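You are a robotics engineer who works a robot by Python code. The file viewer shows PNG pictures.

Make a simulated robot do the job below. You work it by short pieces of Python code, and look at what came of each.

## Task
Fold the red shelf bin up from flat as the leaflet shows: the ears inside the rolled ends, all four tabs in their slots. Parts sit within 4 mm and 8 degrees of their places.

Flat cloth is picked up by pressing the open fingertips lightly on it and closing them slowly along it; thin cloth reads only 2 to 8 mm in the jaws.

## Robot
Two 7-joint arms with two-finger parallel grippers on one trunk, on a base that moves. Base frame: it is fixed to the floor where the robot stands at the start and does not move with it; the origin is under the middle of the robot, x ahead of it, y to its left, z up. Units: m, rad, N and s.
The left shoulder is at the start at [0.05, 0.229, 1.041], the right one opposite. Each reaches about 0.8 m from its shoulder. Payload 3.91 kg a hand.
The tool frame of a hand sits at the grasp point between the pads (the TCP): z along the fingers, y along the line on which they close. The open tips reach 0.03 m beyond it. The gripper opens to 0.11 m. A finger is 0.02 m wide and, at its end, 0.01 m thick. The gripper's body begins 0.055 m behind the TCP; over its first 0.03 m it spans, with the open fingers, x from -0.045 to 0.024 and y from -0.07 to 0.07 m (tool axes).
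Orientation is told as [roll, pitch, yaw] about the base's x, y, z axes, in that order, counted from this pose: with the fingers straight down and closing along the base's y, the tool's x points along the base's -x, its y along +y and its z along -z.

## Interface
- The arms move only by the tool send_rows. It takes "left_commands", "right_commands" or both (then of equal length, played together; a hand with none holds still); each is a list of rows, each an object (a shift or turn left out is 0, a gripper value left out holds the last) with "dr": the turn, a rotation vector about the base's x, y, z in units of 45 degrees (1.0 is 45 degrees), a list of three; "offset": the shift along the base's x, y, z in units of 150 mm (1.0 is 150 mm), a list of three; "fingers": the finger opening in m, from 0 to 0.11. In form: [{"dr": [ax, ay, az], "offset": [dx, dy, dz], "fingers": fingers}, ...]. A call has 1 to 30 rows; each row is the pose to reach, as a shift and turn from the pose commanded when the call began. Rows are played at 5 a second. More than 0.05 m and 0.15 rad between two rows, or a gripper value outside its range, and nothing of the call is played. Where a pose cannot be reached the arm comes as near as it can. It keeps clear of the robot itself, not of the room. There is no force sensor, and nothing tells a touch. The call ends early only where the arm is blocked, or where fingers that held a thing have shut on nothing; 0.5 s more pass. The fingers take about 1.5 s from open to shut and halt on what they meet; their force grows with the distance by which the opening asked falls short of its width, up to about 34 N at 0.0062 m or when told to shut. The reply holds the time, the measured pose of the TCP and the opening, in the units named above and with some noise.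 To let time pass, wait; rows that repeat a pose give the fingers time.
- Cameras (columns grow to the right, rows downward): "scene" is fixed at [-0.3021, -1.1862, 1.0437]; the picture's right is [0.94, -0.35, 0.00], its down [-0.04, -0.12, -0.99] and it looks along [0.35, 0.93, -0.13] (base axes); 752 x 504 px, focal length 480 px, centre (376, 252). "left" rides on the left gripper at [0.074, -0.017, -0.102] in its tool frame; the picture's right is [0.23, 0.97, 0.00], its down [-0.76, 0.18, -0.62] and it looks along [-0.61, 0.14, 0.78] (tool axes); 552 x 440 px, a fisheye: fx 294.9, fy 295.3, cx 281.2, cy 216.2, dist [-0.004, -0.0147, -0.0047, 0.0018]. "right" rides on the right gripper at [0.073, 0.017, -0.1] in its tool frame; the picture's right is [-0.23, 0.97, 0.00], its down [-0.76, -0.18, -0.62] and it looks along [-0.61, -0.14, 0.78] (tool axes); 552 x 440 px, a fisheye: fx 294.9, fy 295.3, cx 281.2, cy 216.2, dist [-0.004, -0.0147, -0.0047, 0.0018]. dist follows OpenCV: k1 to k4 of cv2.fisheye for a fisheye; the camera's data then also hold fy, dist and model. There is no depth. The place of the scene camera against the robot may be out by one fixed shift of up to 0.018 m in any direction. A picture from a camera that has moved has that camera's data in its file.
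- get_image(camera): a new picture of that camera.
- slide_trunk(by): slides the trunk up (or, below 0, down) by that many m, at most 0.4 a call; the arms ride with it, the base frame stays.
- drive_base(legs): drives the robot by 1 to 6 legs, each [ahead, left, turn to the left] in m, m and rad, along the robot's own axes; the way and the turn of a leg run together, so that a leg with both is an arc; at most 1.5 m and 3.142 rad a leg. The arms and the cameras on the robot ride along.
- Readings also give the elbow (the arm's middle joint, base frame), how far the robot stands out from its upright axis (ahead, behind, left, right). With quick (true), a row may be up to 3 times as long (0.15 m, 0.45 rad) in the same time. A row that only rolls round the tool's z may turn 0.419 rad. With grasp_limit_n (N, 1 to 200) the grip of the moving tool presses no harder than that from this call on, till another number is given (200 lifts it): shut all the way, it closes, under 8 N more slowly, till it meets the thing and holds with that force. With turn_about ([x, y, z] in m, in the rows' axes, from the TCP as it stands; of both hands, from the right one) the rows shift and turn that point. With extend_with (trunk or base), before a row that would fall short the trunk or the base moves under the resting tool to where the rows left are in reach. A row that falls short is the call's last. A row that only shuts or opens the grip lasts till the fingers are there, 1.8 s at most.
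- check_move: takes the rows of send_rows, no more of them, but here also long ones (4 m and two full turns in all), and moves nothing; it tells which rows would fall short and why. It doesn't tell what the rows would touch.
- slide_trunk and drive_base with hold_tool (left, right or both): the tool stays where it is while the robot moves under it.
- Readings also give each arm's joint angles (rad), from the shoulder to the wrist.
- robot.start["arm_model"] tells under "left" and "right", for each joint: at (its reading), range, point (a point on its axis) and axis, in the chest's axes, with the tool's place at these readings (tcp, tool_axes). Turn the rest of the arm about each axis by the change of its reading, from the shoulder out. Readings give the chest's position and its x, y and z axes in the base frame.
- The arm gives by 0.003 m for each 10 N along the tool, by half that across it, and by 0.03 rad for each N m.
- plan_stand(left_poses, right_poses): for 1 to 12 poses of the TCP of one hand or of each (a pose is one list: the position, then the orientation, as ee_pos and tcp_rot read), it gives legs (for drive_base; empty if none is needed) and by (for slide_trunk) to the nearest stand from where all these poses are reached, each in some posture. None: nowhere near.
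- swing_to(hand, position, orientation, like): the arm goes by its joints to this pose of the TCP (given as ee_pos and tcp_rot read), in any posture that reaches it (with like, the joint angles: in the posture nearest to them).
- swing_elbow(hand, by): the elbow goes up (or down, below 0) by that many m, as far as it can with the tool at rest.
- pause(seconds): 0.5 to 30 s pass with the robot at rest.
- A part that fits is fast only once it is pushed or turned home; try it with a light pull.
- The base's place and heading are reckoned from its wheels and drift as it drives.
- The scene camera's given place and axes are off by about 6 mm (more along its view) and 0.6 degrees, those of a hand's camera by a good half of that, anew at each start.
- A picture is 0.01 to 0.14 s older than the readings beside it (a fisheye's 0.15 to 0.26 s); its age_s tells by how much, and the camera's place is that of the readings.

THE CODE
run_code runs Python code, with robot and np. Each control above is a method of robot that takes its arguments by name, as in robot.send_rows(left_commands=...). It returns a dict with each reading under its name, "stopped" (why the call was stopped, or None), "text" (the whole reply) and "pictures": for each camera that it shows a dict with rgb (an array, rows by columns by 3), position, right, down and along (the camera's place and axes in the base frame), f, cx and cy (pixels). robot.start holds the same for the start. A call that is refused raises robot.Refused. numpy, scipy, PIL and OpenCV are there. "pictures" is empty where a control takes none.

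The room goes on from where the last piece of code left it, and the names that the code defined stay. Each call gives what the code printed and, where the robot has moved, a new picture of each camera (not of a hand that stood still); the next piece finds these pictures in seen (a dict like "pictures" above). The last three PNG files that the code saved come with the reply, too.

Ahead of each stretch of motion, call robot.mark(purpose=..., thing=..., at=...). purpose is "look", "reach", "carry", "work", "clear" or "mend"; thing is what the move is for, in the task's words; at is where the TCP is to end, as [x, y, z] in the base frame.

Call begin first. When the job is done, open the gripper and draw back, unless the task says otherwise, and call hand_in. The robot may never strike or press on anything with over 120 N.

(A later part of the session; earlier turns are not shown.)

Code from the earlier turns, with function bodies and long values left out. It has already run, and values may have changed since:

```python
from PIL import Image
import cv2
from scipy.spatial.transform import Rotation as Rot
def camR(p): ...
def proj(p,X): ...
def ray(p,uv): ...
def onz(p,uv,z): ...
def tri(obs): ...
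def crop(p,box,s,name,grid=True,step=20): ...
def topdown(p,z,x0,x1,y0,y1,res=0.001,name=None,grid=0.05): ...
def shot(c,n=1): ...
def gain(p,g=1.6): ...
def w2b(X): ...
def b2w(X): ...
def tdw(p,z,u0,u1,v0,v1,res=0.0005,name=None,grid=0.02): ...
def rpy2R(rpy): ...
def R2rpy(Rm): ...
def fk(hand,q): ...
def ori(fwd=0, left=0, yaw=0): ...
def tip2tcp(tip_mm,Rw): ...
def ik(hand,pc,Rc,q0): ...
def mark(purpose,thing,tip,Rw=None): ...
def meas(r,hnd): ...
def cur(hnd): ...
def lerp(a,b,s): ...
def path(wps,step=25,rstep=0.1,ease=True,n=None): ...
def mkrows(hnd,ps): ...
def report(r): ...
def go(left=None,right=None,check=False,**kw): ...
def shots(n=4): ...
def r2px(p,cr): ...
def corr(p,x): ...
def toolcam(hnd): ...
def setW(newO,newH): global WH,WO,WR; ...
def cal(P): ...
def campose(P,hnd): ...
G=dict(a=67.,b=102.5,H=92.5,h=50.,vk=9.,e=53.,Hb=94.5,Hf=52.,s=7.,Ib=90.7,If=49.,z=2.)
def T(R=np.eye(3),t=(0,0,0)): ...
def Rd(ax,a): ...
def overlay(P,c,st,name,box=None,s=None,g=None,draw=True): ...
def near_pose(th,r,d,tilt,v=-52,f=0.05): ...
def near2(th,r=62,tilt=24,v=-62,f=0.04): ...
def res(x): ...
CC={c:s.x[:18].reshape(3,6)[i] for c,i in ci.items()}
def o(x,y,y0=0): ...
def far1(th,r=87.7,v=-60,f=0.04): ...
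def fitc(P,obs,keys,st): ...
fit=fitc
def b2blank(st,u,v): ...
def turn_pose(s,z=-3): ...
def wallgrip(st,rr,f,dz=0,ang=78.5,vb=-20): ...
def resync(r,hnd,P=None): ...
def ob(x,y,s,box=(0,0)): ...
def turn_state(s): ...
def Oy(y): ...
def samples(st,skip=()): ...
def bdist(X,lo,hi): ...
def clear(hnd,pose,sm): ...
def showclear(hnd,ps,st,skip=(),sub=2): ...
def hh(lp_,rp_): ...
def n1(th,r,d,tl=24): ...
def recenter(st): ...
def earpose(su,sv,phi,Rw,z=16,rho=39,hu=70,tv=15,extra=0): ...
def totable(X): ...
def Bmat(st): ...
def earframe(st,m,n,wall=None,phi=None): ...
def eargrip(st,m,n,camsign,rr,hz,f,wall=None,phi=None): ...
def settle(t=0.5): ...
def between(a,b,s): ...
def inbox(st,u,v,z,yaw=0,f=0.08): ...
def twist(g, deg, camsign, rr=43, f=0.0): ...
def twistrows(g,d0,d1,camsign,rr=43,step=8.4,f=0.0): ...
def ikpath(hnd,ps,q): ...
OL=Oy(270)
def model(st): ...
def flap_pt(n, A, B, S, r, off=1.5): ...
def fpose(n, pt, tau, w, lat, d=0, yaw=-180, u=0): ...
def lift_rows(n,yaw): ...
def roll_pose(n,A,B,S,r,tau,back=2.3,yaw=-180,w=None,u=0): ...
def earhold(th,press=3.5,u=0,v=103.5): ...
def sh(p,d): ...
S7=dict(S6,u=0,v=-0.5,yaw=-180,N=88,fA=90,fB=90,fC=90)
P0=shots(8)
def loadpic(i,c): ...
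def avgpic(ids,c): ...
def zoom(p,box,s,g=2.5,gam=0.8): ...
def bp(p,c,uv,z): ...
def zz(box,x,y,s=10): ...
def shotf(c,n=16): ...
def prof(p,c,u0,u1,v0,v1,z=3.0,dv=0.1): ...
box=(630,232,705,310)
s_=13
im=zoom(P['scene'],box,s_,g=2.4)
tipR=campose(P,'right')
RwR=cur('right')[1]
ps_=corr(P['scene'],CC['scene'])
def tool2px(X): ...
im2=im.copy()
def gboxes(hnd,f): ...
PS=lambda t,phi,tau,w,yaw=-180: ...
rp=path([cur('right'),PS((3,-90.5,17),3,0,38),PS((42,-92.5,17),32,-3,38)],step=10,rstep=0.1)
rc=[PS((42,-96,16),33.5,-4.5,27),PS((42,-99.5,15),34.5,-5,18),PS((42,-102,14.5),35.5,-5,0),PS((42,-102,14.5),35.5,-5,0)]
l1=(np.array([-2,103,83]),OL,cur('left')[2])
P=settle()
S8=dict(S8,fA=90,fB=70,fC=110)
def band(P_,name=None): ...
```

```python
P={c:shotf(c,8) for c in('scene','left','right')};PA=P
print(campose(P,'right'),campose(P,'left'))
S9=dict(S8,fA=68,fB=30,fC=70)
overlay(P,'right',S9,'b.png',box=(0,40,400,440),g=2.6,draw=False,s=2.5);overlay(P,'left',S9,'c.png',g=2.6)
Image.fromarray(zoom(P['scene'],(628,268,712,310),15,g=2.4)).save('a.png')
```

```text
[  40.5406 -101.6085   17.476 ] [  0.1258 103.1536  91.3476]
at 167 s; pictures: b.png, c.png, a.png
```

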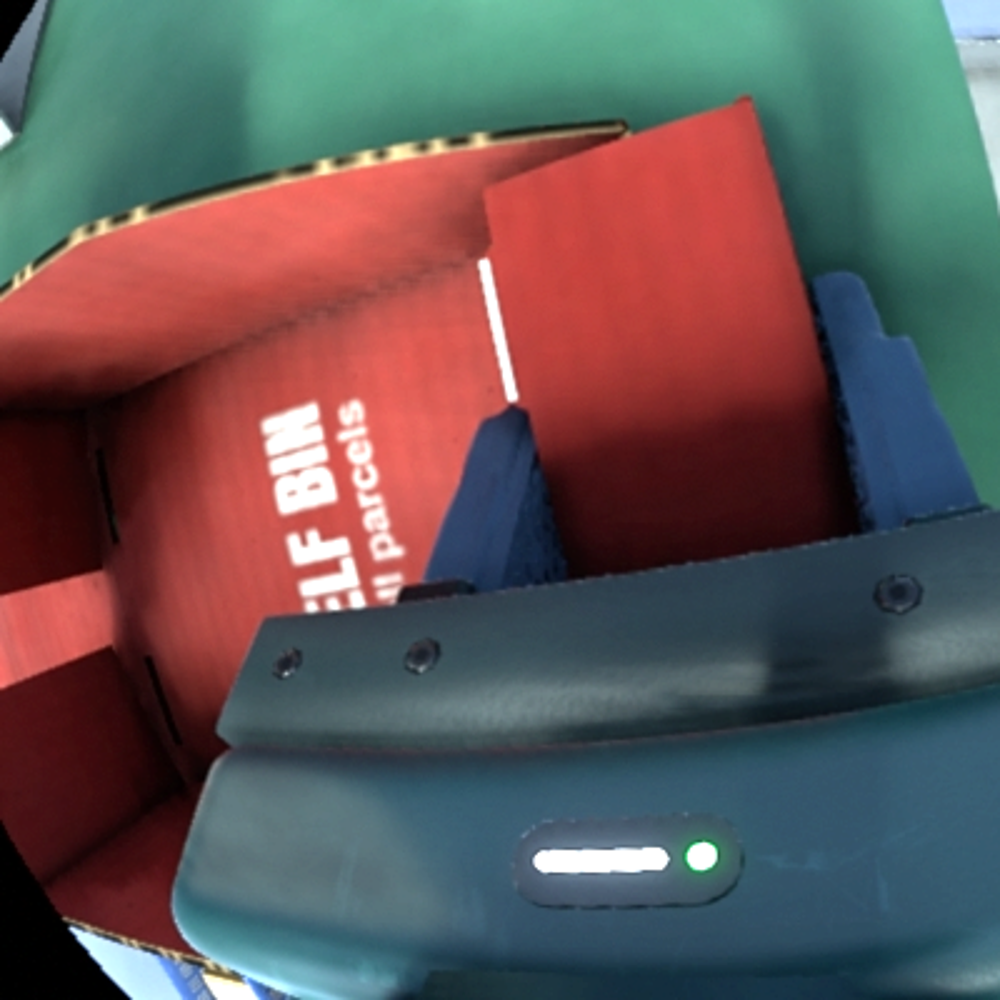

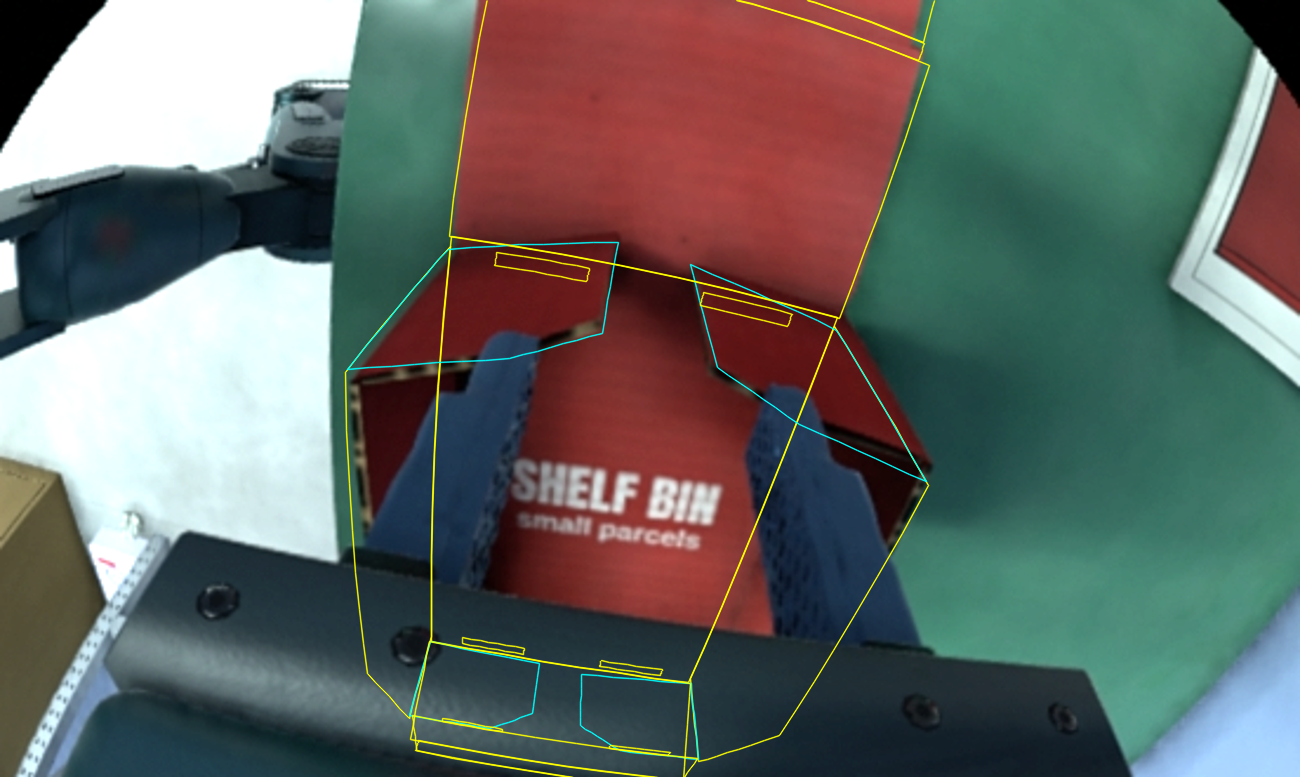

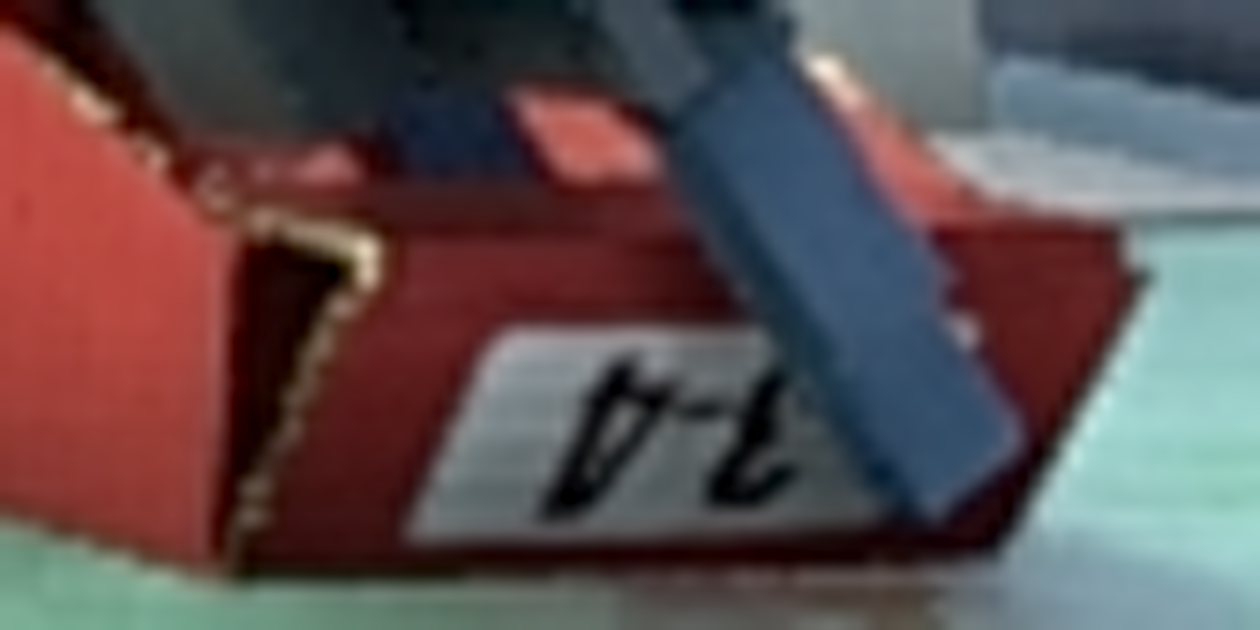

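```python
q=lambda x,y:np.array([x/2.5-.5,y/2.5-.5+40])
obs=[('right','N',3,q(624,127)),('right','N',2,q(82,236)),('right','fC',3,q(484,187)),('right','fA',3,q(743,99)),('right','tf-1','c',q(499,330)),('right','sBN','c',q(106,495)),('right','sBF','c',q(161,700)),
('left','F',1,o(354,381)),('left','N',1,o(928,467)),('left','bA',3,o(920,62)),('left','bA',0,o(843,316)),('left','bA',1,o(453,244)),('left','eBF',3,o(598,326)),('left','eBN',3,o(711,372))]
S9.update(fit(P,obs,['u','v','yaw','N','F','fA','fC','eBF','eBN'],S9))
overlay(P,'right',S9,'b.png',box=(0,40,400,440),g=2.6,s=2.5);overlay(P,'scene',S9,'a.png',box=(570,235,720,320),g=2.2)
```

```text
{'u': 6.5, 'v': -1.0, 'yaw': -177.5, 'N': 90.0, 'F': 89.2, 'fA': 68.4, 'fC': 82.7, 'eBF': 74.2, 'eBN': 81.6} [ 1.1 -0.9 -4.1 -1.6 -1.1  1.3  2.4 -0.9 -0.3  1.2 -0.8 -0.2 -0.6  0.9 -2.1  2.  -0.6  3.4  2.5 -3.   2.  -1.4  0.3  0.8  1.9 -0.3 -2.3 -1. ]
at 167 s; pictures: b.png, a.png
```

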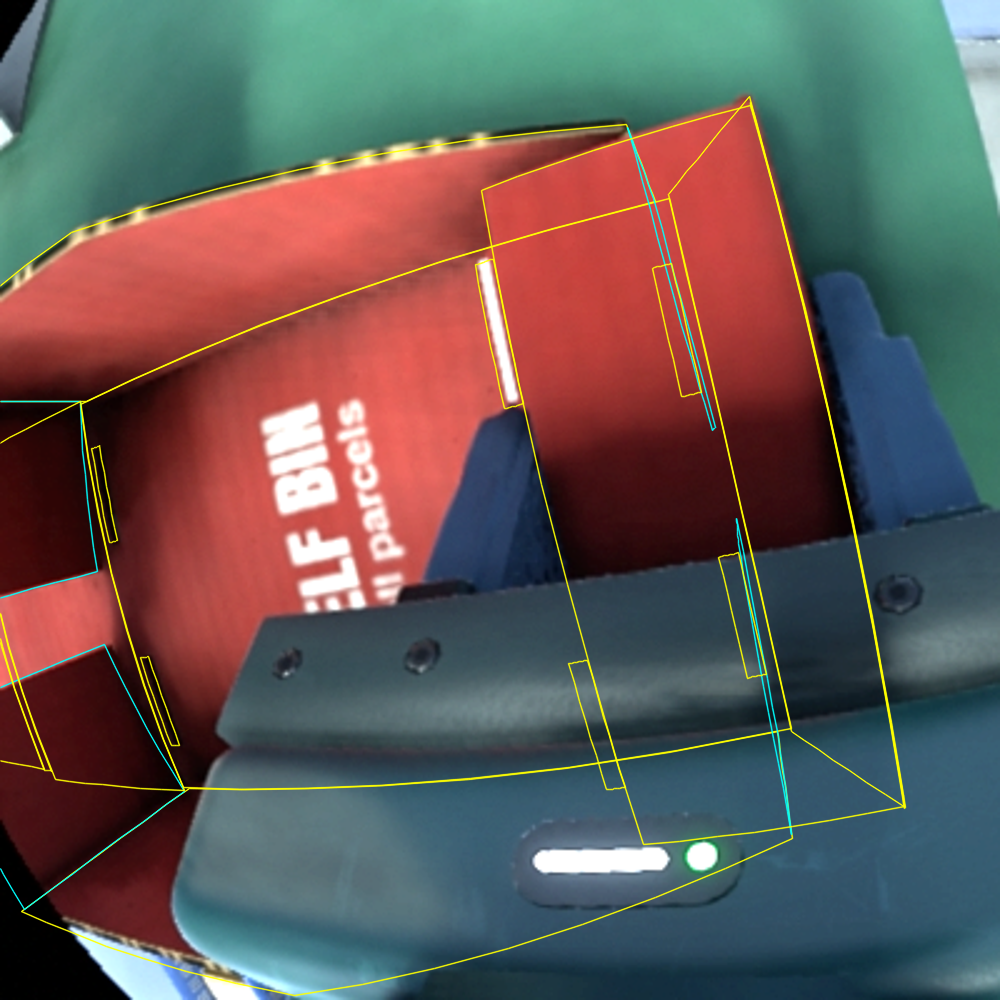

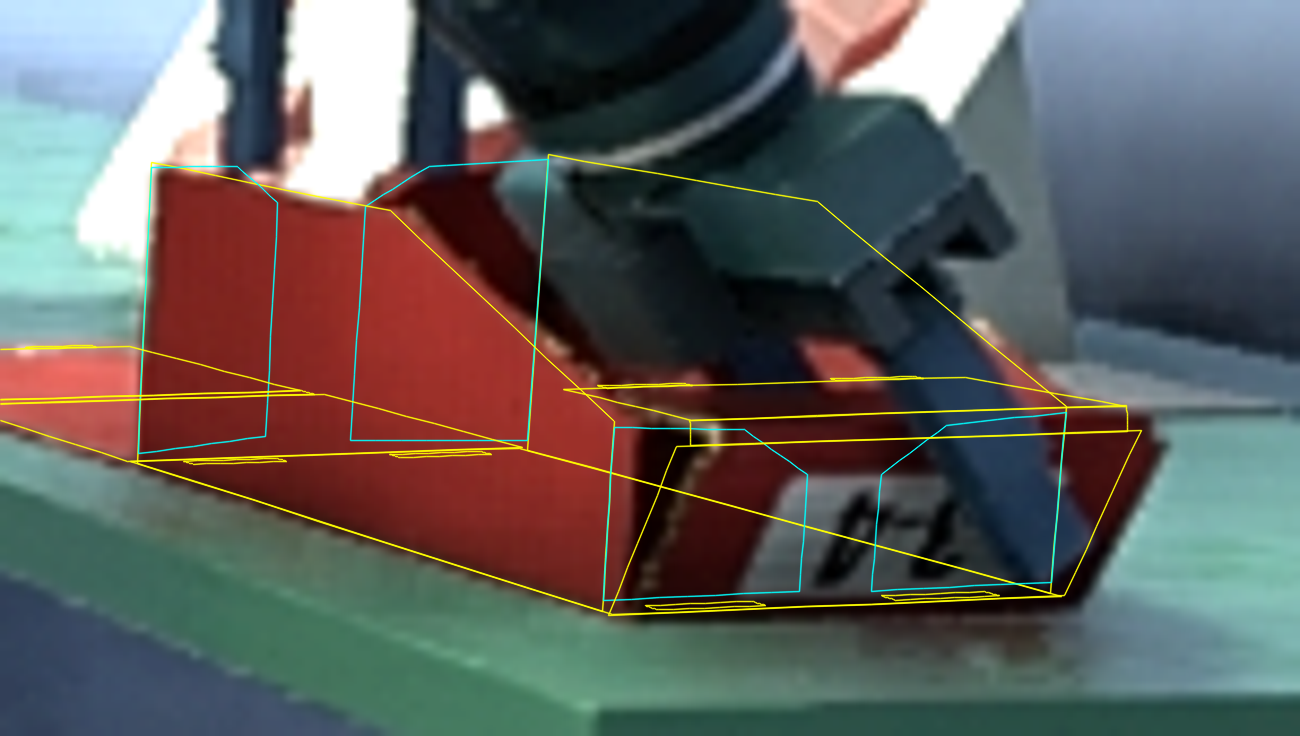

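```python
ST=dict(S9);res_=recenter(ST)
if isinstance(res_,dict): ST=res_
print({k_:round(float(v_),1) for k_,v_ in ST.items()});print(cur('right'),cur('left'))
c0=cur('right')
w1=(c0[0]+np.array([0,-7,3]),c0[1],0.068)
rp=[(c0[0]+np.array([0,-1,2]),c0[1],0.056),w1]+path([w1,PS((38,-111,28),33,0,80),PS((42,-110,46),30,10,82)],step=14,rstep=0.1)
for st_ in (dict(ST,fA=50,fB=30,fC=70),dict(ST,fA=65,fB=30,fC=80)): showclear('right',rp,st_,skip=('floor',))
```

```text
{'u': 0.0, 'v': 0.0, 'yaw': -180.0, 'N': 90.0, 'F': 89.2, 'eFN': 88.0, 'eFF': 88.0, 'eBN': 81.6, 'eBF': 74.2, 'fA': 68.4, 'fB': 30.0, 'fC': 82.7, 'bA': 0.0, 'bB': 0.0, 'bC': 0.0, 'dz': 0.5}
(array([  30.9917, -102.4482,   14.5   ]), array([[ 0.8156, -0.0441,  0.577 ],
       [ 0.0145, -0.9952, -0.0966],
       [ 0.5785,  0.0872, -0.811 ]]), 0.0) (array([ -3.8913, 104.2985,  83.    ]), array([[ 0.0443,  0.999 ,  0.    ],
       [ 0.999 , -0.0443,  0.    ],
       [ 0.    ,  0.    , -1.    ]]), 0.0495)
right -9 fin+1 fC | -7.5 heel fC | -5 heel fC | 2.1 heel tf1 | 13.7 tip+1 fB | 13.4 tip+1 fA
right -8.8 fin+1 fC | 1.9 heel fC | 0 fin-1 tf-1 | -1.5 fin-1 tf-1 | -1.6 fin-1 tf-1 | -1 tip-1 tf-1
at 167 s; pictures: none, as the robot has not moved
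```

```python
w1=(c0[0]+np.array([0,-5,7]),c0[1],0.072)
rp=[(c0[0]+np.array([0,-1,3]),c0[1],0.058),w1]+path([w1,PS((36,-109,32),32,0,86),PS((42,-108,48),29,10,88)],step=14,rstep=0.1)
for st_ in (dict(ST,fA=50,fB=30,fC=70),dict(ST,fA=65,fB=30,fC=80)): showclear('right',rp,st_,skip=('floor',))
mark('mend','inner panel of the low end wall',rp[-1][0],rp[-1][1])
r=go(right=rp,grasp_limit_n=200)
P={c:shotf(c,8) for c in('scene','left','right')};PB=P
S9=dict(ST,fA=55,fB=30,fC=70)
overlay(P,'right',S9,'b.png',g=2.3);overlay(P,'scene',S9,'c.png',box=(570,225,730,320),g=2.2)
Image.fromarray(zoom(P['scene'],(628,262,718,310),14,g=2.4)).save('a.png')
```

```text
right -9 fin+1 fB | -6 heel fC | -1.6 heel fC | 6.5 heel tf1 | 14.5 tip+1 fC | 14.1 tip+1 fC
right -8.8 fin+1 fC | 4.3 heel fC | 3.1 fin-1 tf-1 | 3.2 fin-1 tf-1 | 3.6 tip-1 tf-1 | 4.3 tip-1 tf-1
["right joints allow a turn about the tool's z of: [1.92, -4.189]"]
left tip [ -2.  103.5  91.2] err [ 1.9 -0.8  8.2] rot err [ 0.1 -0.2  0.3] grip 0.0486 q [1.916, 0.035, -2.037, 1.497, -1.162, 1.176, 2.875]
right tip [  42.  -108.9   49.6] err [ 0.  -0.9  1.6] rot err [-0.2 -0.1 -0.1] grip 0.089 q [1.808, 1.108, -2.142, 2.046, -2.044, 0.787, 1.141]
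t 169.2 stopped None chest [-439.5  166.3  321.6]
at 169 s; pictures: scene, right, b.png, c.png, a.png
```

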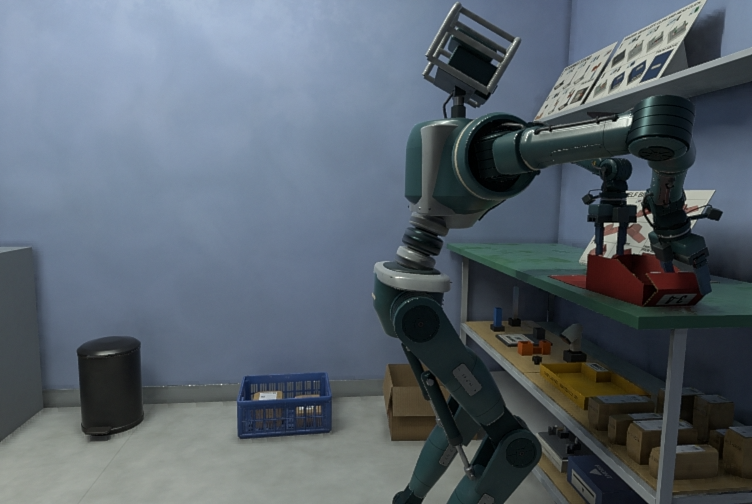

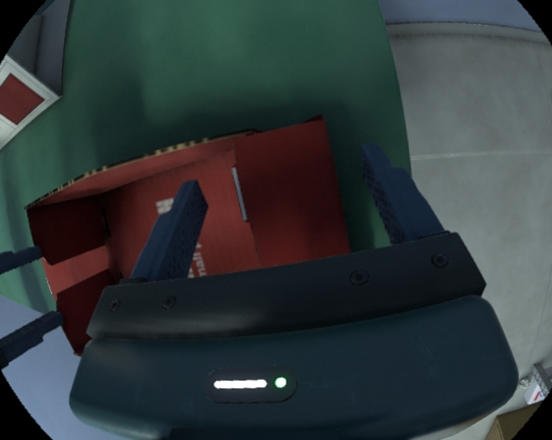

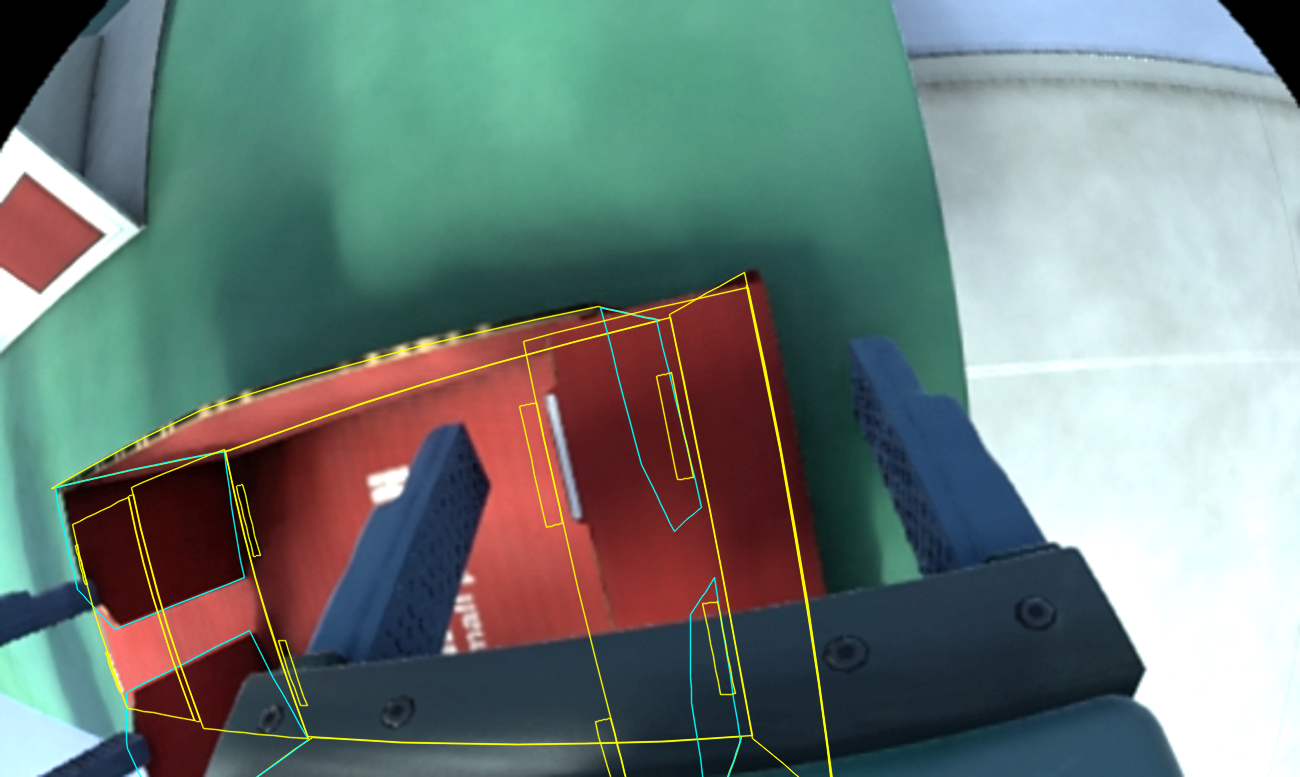

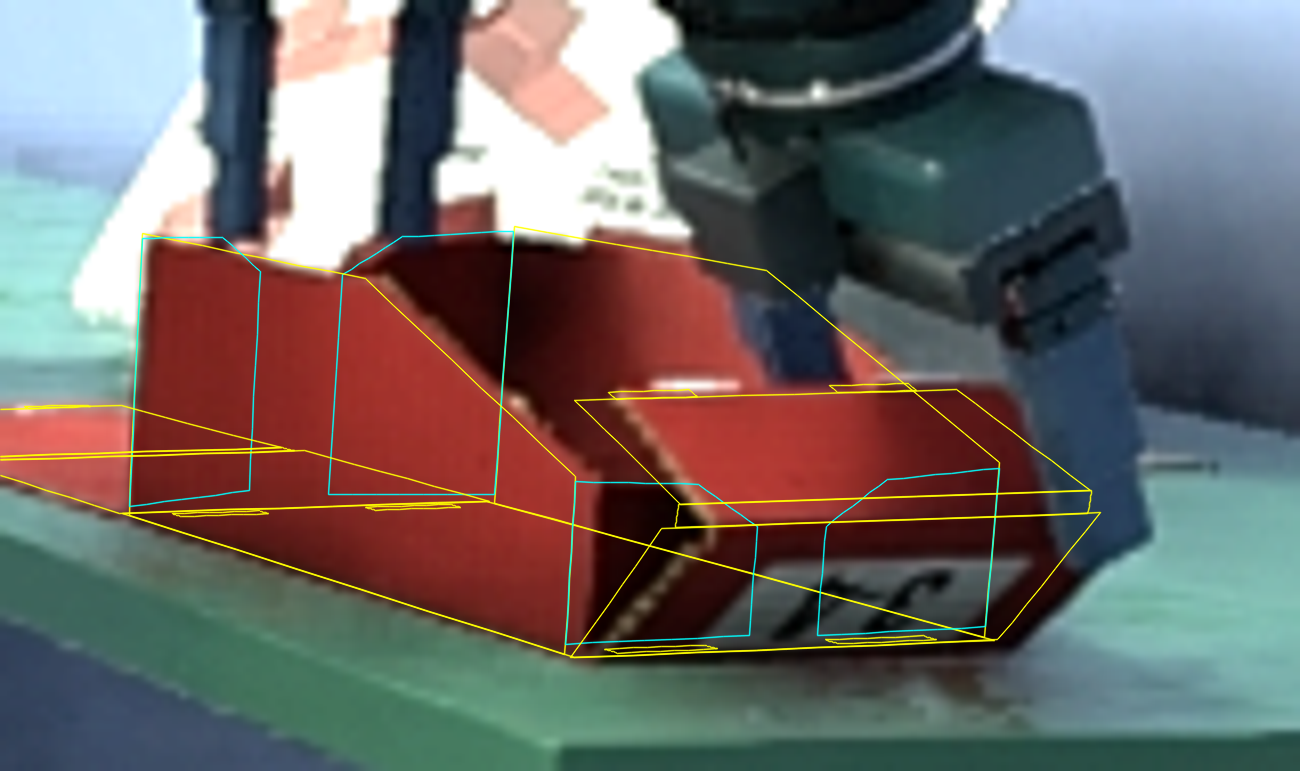

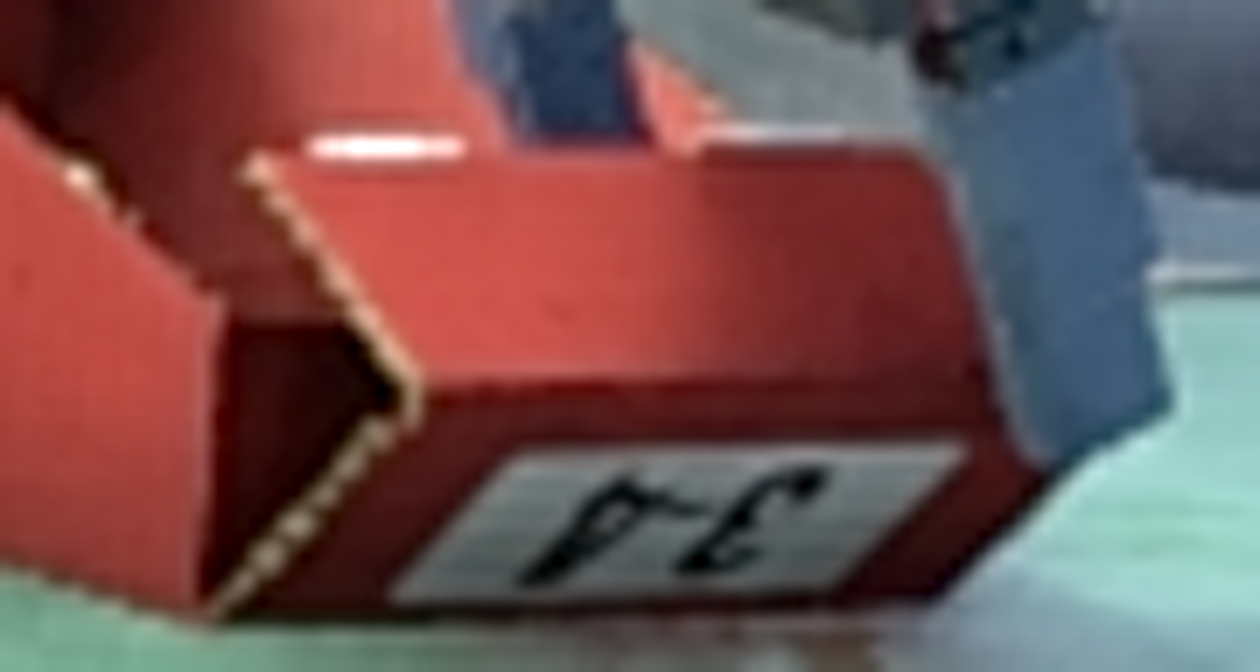

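```python
def cpose(inner,tau,w,phi,u=35.5,dv=-0.5,n='f',yaw=-180):
    Rw=ori(phi,tau,yaw);c=np.array([u,inner[0]-102.5+dv,inner[1]])
    return (c-Rw@np.array([-8.5,-w/2,0]),Rw,w/1000)
def two(outer,inner,phi,**kw):
    d=np.array(inner,float)-outer;return cpose(inner,np.degrees(np.arctan2(d[1],d[0])),np.linalg.norm(d),phi,**kw)
ph1=[two((-46,37),(37,58),29),two((-40,37),(38,65),29),two((-32,37),(40,70),29),two((-23,38),(42,73),29),two((-15,39),(42,73),29),two((-8.3,39.5),(40,68),29),two((-3.5,39),(37,61),29.5)]
ph2=[]
for B,S_,r_,tau,phi in ((38,108,34,23,30),(46,122,35.5,18,31),(54,136,37,12,32),(60,148,39,6,33),(65,159,41,1,34),(68,168,43,-3,35),(70,176,45,-5,35.5)):
    pt=flap_pt('f',90,B,S_,r_);back=2.3+max(0,(53-pt[1])*np.tan(np.radians(-tau)))
    ph2.append(cpose(pt,tau,(pt[0]+back)/np.cos(np.radians(max(tau,0))),phi))
for p,A in zip(ph1,(49,49,50,60,71,80,88)):
    print(np.round(p[0],1),round(p[2],4),np.round(p[1][:,2],2),clear('right',p,samples(dict(ST,fA=A,fB=31,fC=66),('fA','fB'))),hh(cur('left'),p))
for p in ph2: print(np.round(p[0],1),round(p[2],4),np.round(p[1][:,2],2),clear('right',p,samples(ST,('fA','fB','fC','tf1','tf-1','eFN','eFF'))),'heel',np.round(p[0]+p[1]@np.array([-45,0,-89.]),1))
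allp=[cur('right')]+ph1+ph2;print([round(np.linalg.norm(Rot.from_matrix(b[1]@a[1].T).as_rotvec()),2) for a,b in zip(allp,allp[1:])])
go(right=ph1+ph2,check=True);
```

```text
[  42.9 -108.5   51.5] 0.0856 [ 0.48  0.21 -0.85] (12.1, 'tip+1', 'fC') 134
[  42.9 -105.4   54.9] 0.0829 [ 0.48  0.3  -0.82] (7.1, 'tip+1', 'fC') 137
[  42.9 -100.7   57.2] 0.0792 [ 0.48  0.36 -0.8 ] (1.3, 'tip+1', 'fC') 138
[ 42.9 -95.5  59.1] 0.0738 [ 0.48  0.41 -0.77] (3.5, 'tip+1', 'fC') 137
[ 42.9 -91.6  59.5] 0.0664 [ 0.48  0.45 -0.75] (6.5, 'tip-1', 'tf-1') 139
[ 42.9 -89.2  57.3] 0.0561 [ 0.48  0.44 -0.75] (5.2, 'tip-1', 'fC') 137
[ 42.9 -88.2  53.7] 0.0461 [ 0.49  0.42 -0.76] (3.3, 'tip-1', 'fC') 134
[ 42.9 -87.4  44.7] 0.0425 [ 0.5   0.34 -0.8 ] (14.0, 'tip-1', 'N') heel [ -40.6 -108.7   94.9]
[ 42.8 -87.7  38. ] 0.0398 [ 0.52  0.26 -0.82] (14.2, 'tip-1', 'N') heel [ -41.6 -104.1   88.5]
[ 42.7 -89.1  32. ] 0.0351 [ 0.53  0.18 -0.83] (14.3, 'tip-1', 'N') heel [-42.6 -99.8  82.5]
[ 42.6 -90.8  27. ] 0.03 [ 0.54  0.09 -0.83] (14.5, 'tip-1', 'N') heel [-43.6 -96.1  76.9]
[ 42.5 -93.2  22.5] 0.0243 [ 0.56  0.01 -0.83] (14.0, 'tip+1', 'floor') heel [-44.5 -94.1  71.2]
[ 42.5 -96.7  19.1] 0.0208 [ 0.57 -0.04 -0.82] (9.5, 'tip-1', 'floor') heel [-45.4 -94.2  66.1]
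[  42.4 -100.2   16.1] 0.0168 [ 0.58 -0.07 -0.81] (6.1, 'tip-1', 'floor') heel [-45.9 -96.1  62.2]
[np.float64(0.07), np.float64(0.1), np.float64(0.09), np.float64(0.06), np.float64(0.04), np.float64(0.0), np.float64(0.04), np.float64(0.1), np.float64(0.09), np.float64(0.11), np.float64(0.11), np.float64(0.09), np.float64(0.07), np.float64(0.04)]
14 rows: every row is in reach
at 169 s; pictures: scene
```

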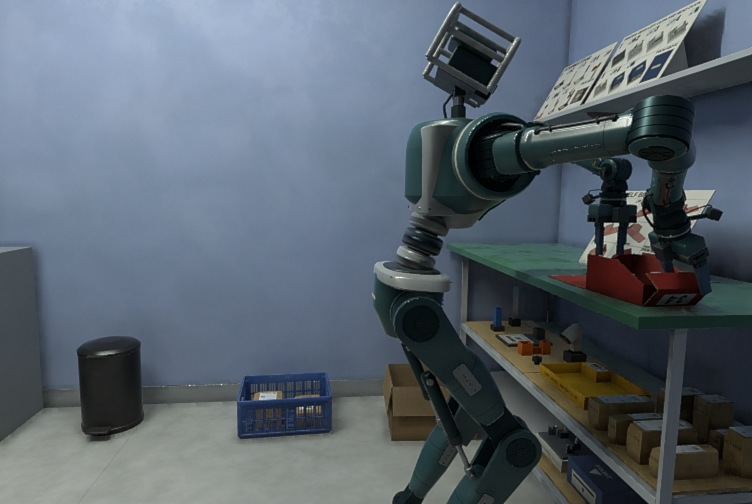

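```python
mark('work','low end wall of the shelf bin',ph1[-1][0],ph1[-1][1])
r=go(right=ph1)
P={c:shotf(c,6) for c in('scene','left','right')}
S9=dict(ST,fA=88,fB=31,fC=66)
overlay(P,'right',S9,'b.png',g=2.3);overlay(P,'scene',S9,'c.png',box=(570,225,730,320),g=2.2,draw=False)
```

```text
["right joints allow a turn about the tool's z of: [2.094, -4.014]"]
left tip [ -2.  103.5  91.2] err [ 1.9 -0.8  8.2] rot err [ 0.2 -0.2  0.3] grip 0.0486 q [1.916, 0.035, -2.037, 1.497, -1.162, 1.178, 2.875]
right tip [ 41.8 -87.9  55.5] err [-1.1  0.3  1.8] rot err [ 0.  -0.2  0. ] grip 0.0466 q [1.77, 1.196, -2.145, 1.99, -1.728, 0.487, 0.922]
t 170.9 stopped None chest [-439.5  166.3  321.2]
at 171 s; pictures: scene, right, b.png, c.png
```

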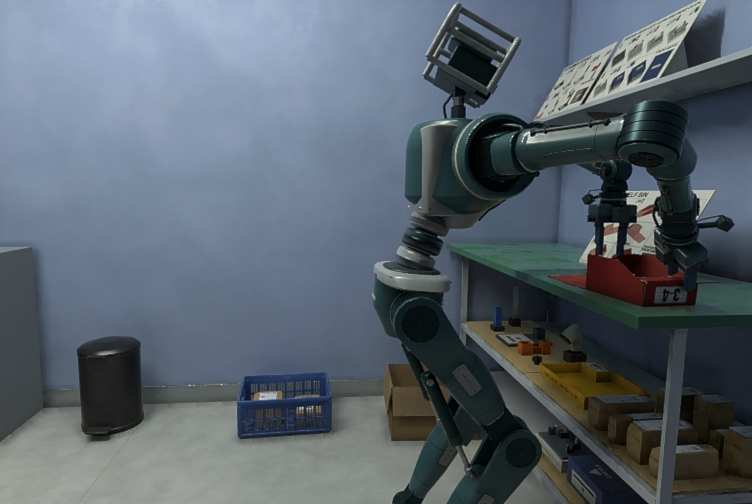

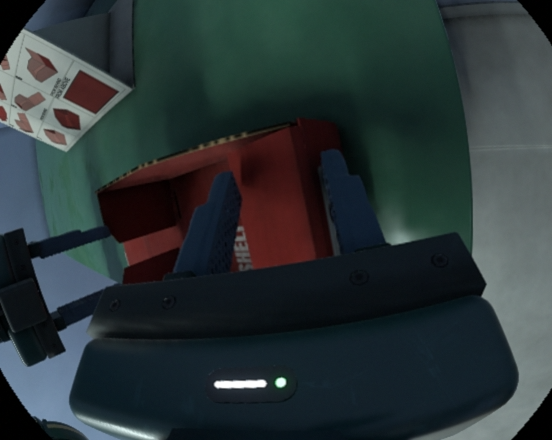

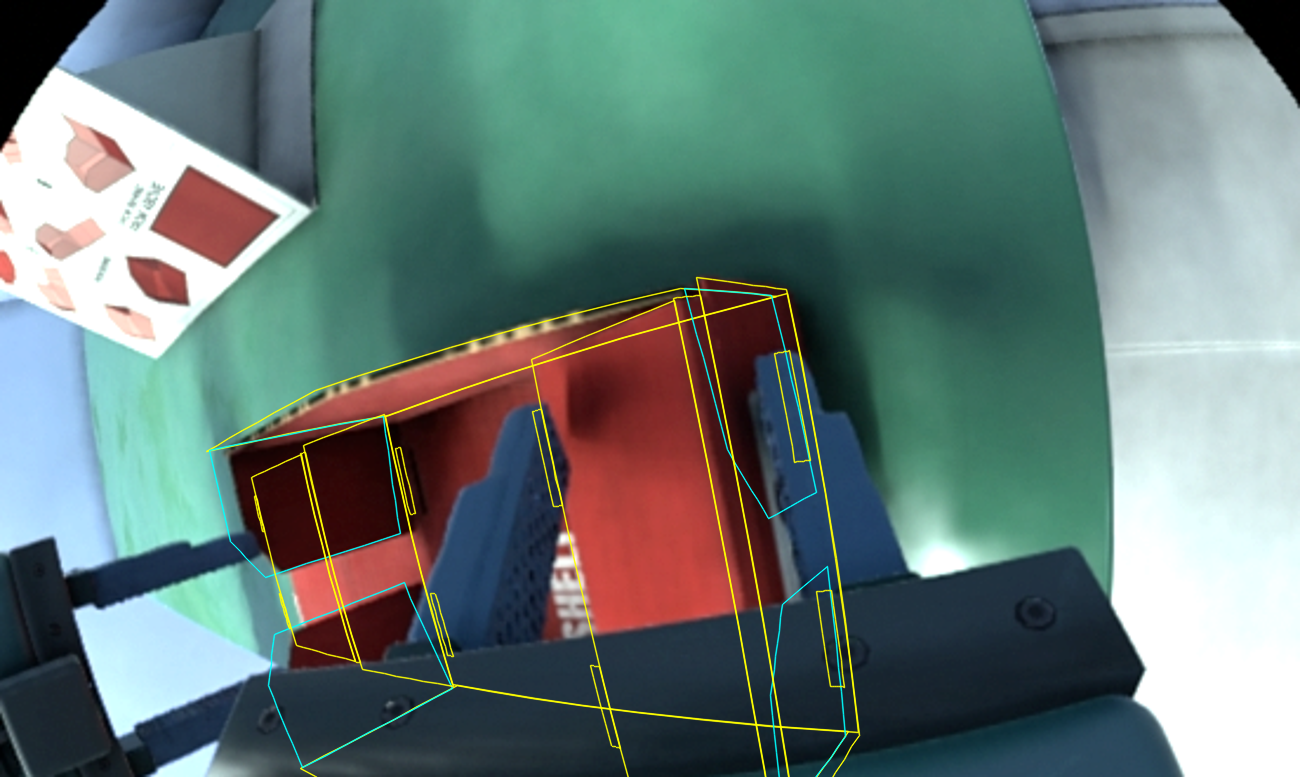

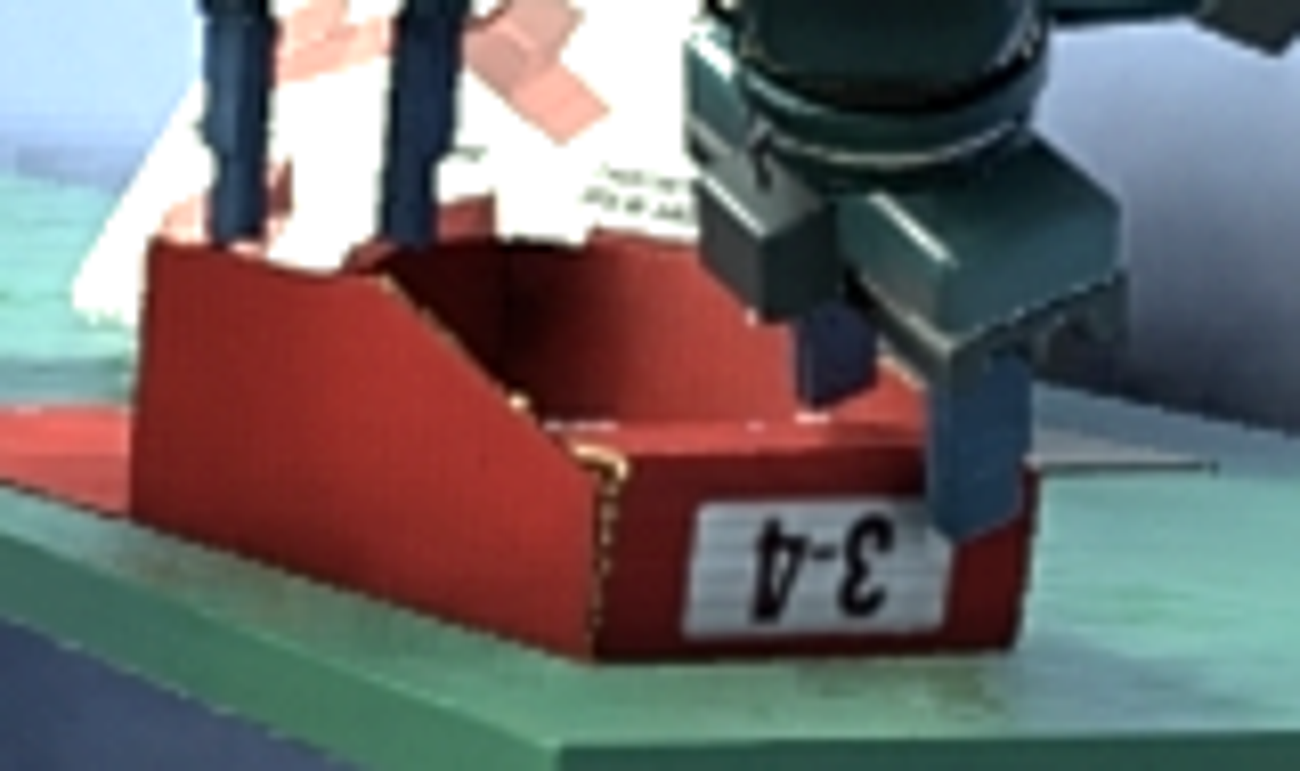

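```python
ph2=[]
for B,S_,r_,tau,phi in ((36,107,32.5,23,30),(46,122,34,18,31),(54,136,35.5,12,32),(60,148,37.5,6,33),(65,159,40,1,34),(68,168,42.5,-3,35),(70,176,45,-5,35.5)):
    pt=flap_pt('f',90,B,S_,r_);back=2.3+max(0,(53-pt[1])*np.tan(np.radians(-tau)))
    ph2.append(cpose(pt,tau,(pt[0]+back)/np.cos(np.radians(max(tau,0))),phi))
ph2.append((np.array([42.4,-101.8,15]),ph2[-1][1],0.0))
mark('work','inner panel of the low end wall, tabs into slots',ph2[-1][0],ph2[-1][1])
r=go(right=ph2)
P={c:shotf(c,10) for c in('scene','left','right')};PC=P
print(campose(P,'right'))
S9=dict(ST,fA=90,fB=75,fC=105)
Image.fromarray(np.vstack([band(P0),zoom(P['scene'],(634,274,706,310),18,g=2.2)])).save('a.png')
overlay(P,'right',S9,'b.png',g=2.3,draw=False);overlay(P,'scene',S9,'c.png',box=(570,225,730,320),g=2.2,draw=False);
```

```text
["right joints allow a turn about the tool's z of: [1.745, -4.712]"]
left tip [ -2.1 103.5  91.1] err [ 1.8 -0.8  8.1] rot err [ 0.1 -0.2  0.3] grip 0.0487 q [1.916, 0.035, -2.037, 1.496, -1.162, 1.178, 2.873]
right tip [ 43.8 -99.5  23. ] err [1.4 2.3 8. ] rot err [ 1.  -0.5  0.6] grip 0.0098 q [1.696, 0.97, -2.164, 2.101, -2.484, 0.988, 1.445]
t 173.1 stopped None chest [-439.4  166.5  321.8]
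[  41.2211 -100.2591   21.4533]
at 173 s; pictures: scene, right, a.png, b.png, c.png
```

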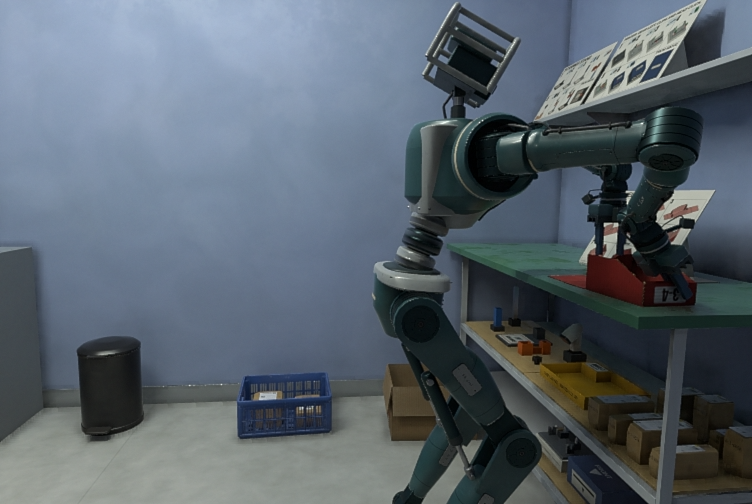

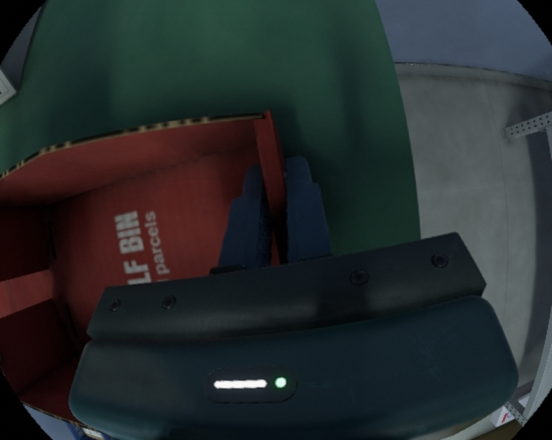

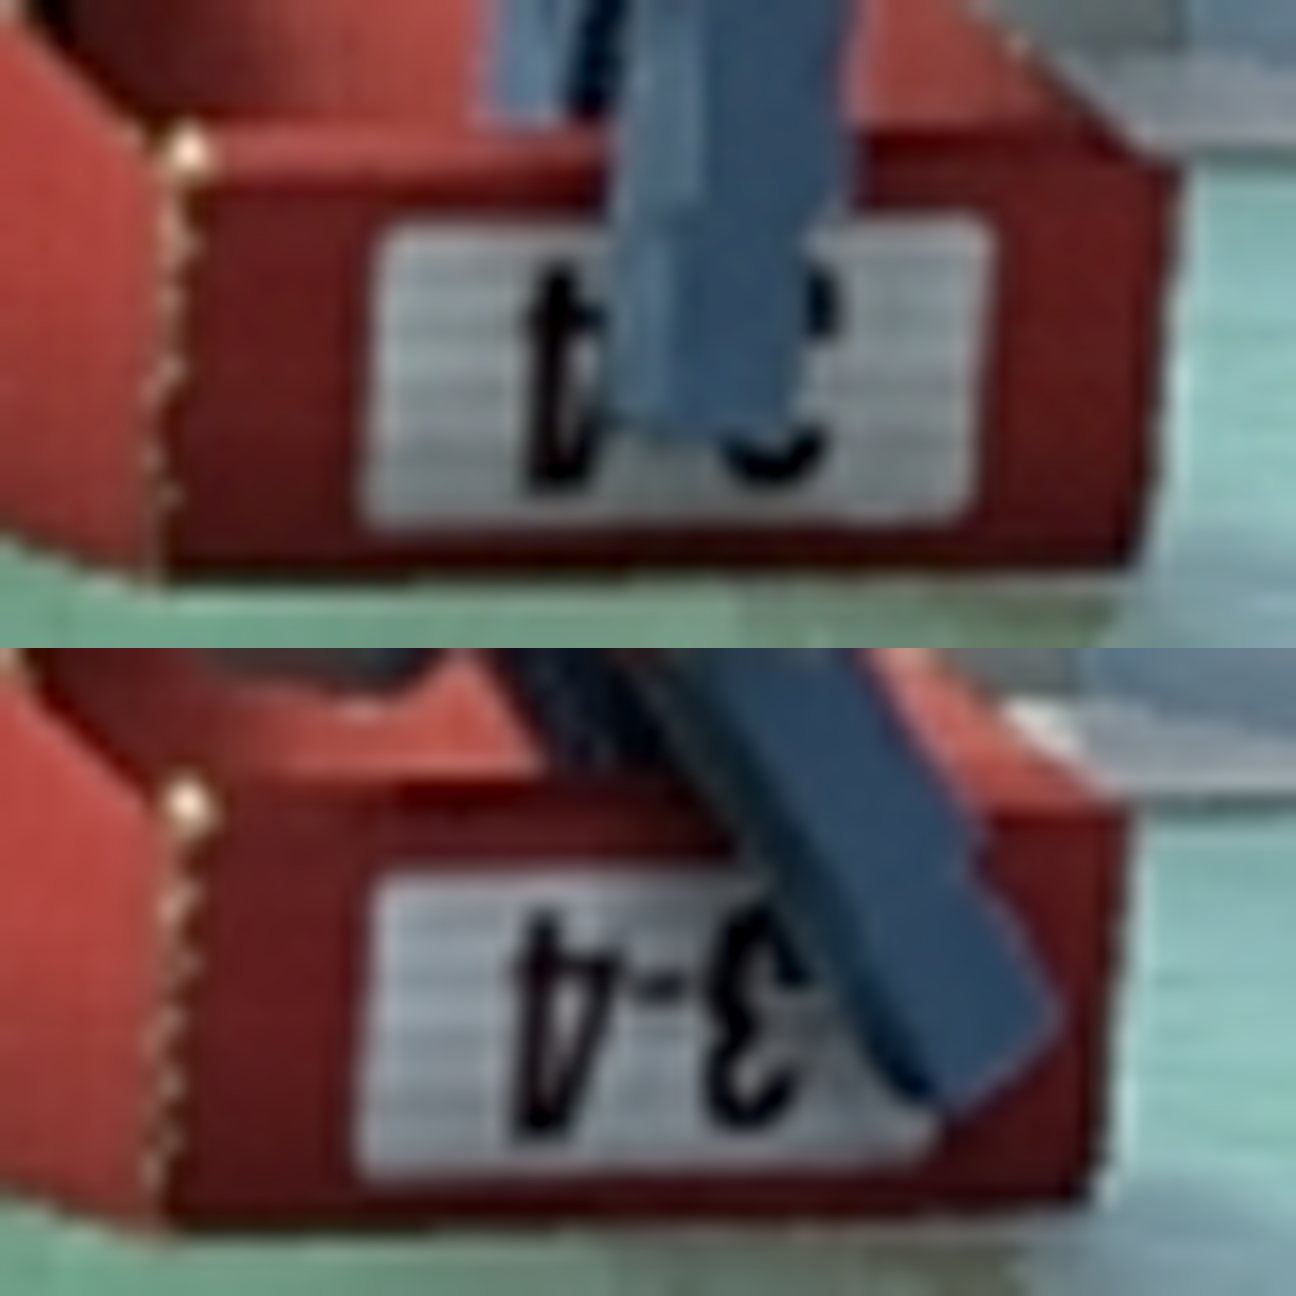

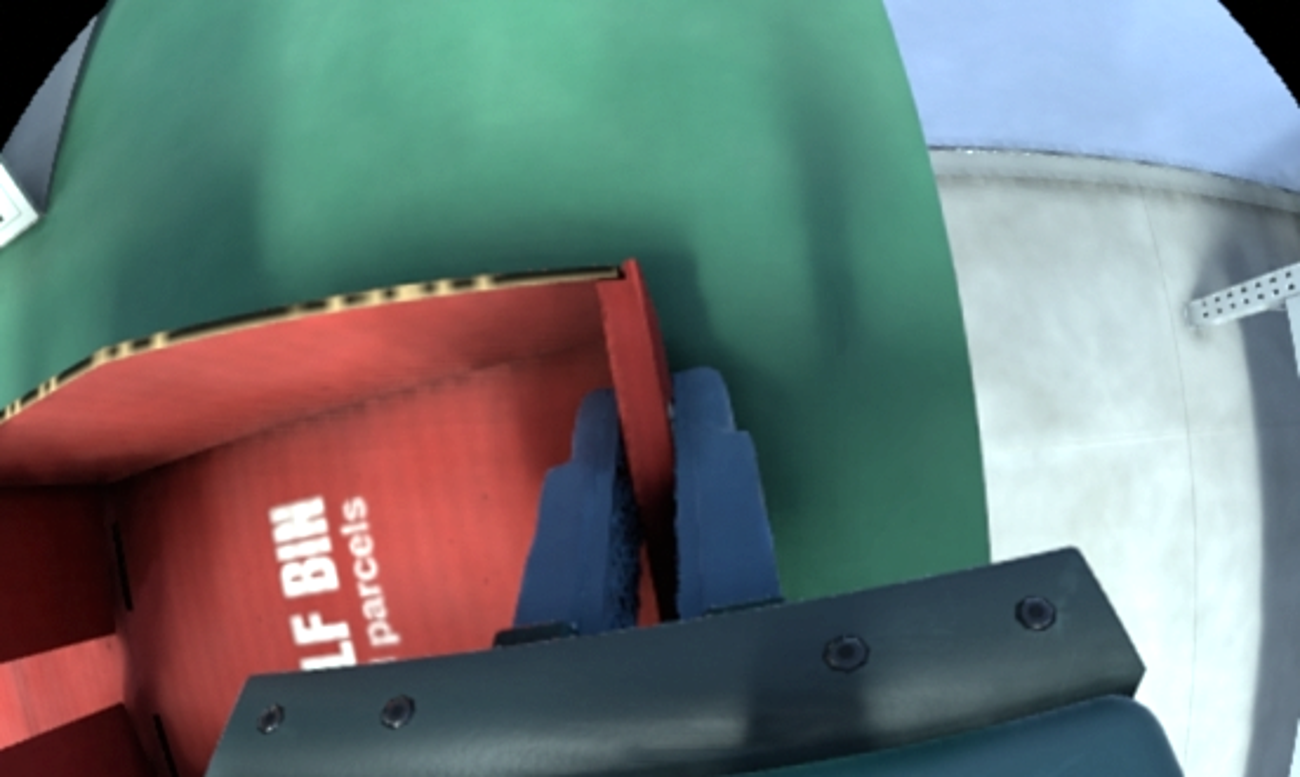

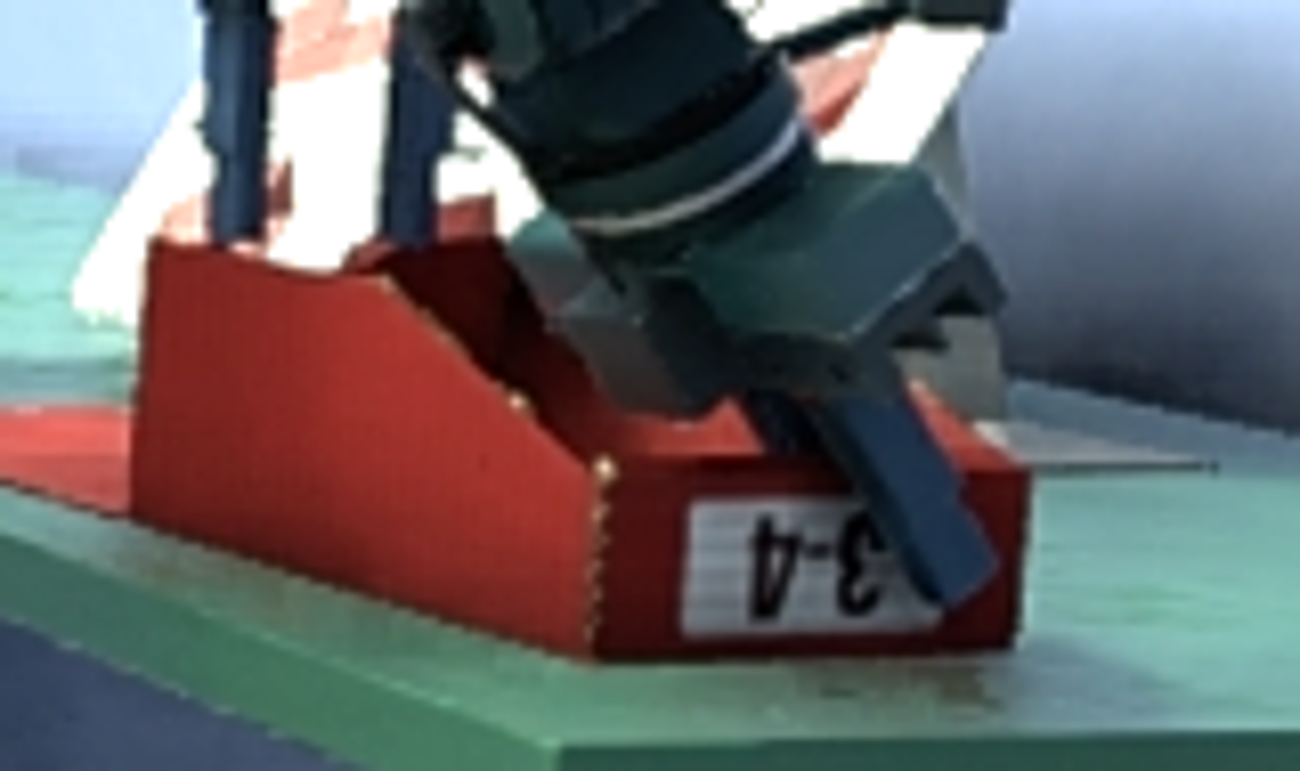

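```python
rr=[PS((43,-101,z),phi,-4.5,0) for phi,z in ((37,15),(39.5,15),(42,14.5),(44,13.5),(45,12.5))]
print([clear('right',sh(p,(0,0,8)),samples(ST,('floor','fA','fB','fC','tf1','tf-1','eFN','eFF'))) for p in rr])
mark('work','inner panel of the low end wall, tabs into slots',rr[-1][0],rr[-1][1])
r=go(right=rr,grasp_limit_n=18)
P={c:shotf(c,10) for c in('scene','left','right')};PD=P
print(campose(P,'right'))
b2=lambda P_:zoom(P_['scene'],(634,274,706,310),18,g=2.6)
Image.fromarray(np.vstack([b2(PC),b2(P)])).save('a.png')
Image.fromarray(np.hstack([zoom(PC['right'],(230,90,310,190),8),zoom(P['right'],(230,100,310,200),8)])).save('b.png')
```

```text
[(14.6, 'tip-1', 'N'), (13.6, 'heel', 'F'), (9.1, 'heel', 'F'), (5.0, 'heel', 'F'), (2.6, 'heel', 'F')]
["right joints allow a turn about the tool's z of: [2.094, -4.887]"]
left tip [ -2.1 103.6  91.1] err [ 1.8 -0.7  8.1] rot err [ 0.1 -0.2  0.3] grip 0.0484 q [1.916, 0.035, -2.037, 1.496, -1.164, 1.176, 2.873]
right tip [ 44.8 -99.6  21.5] err [1.8 1.4 9. ] rot err [0.8 1.3 0.7] grip 0.0104 q [1.62, 1.011, -2.152, 2.147, -2.735, 0.997, 1.566]
t 174.7 stopped None chest [-439.4  166.7  321.9]
[ 43.5802 -99.7499  21.1627]
at 175 s; pictures: scene, right, a.png, b.png
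```

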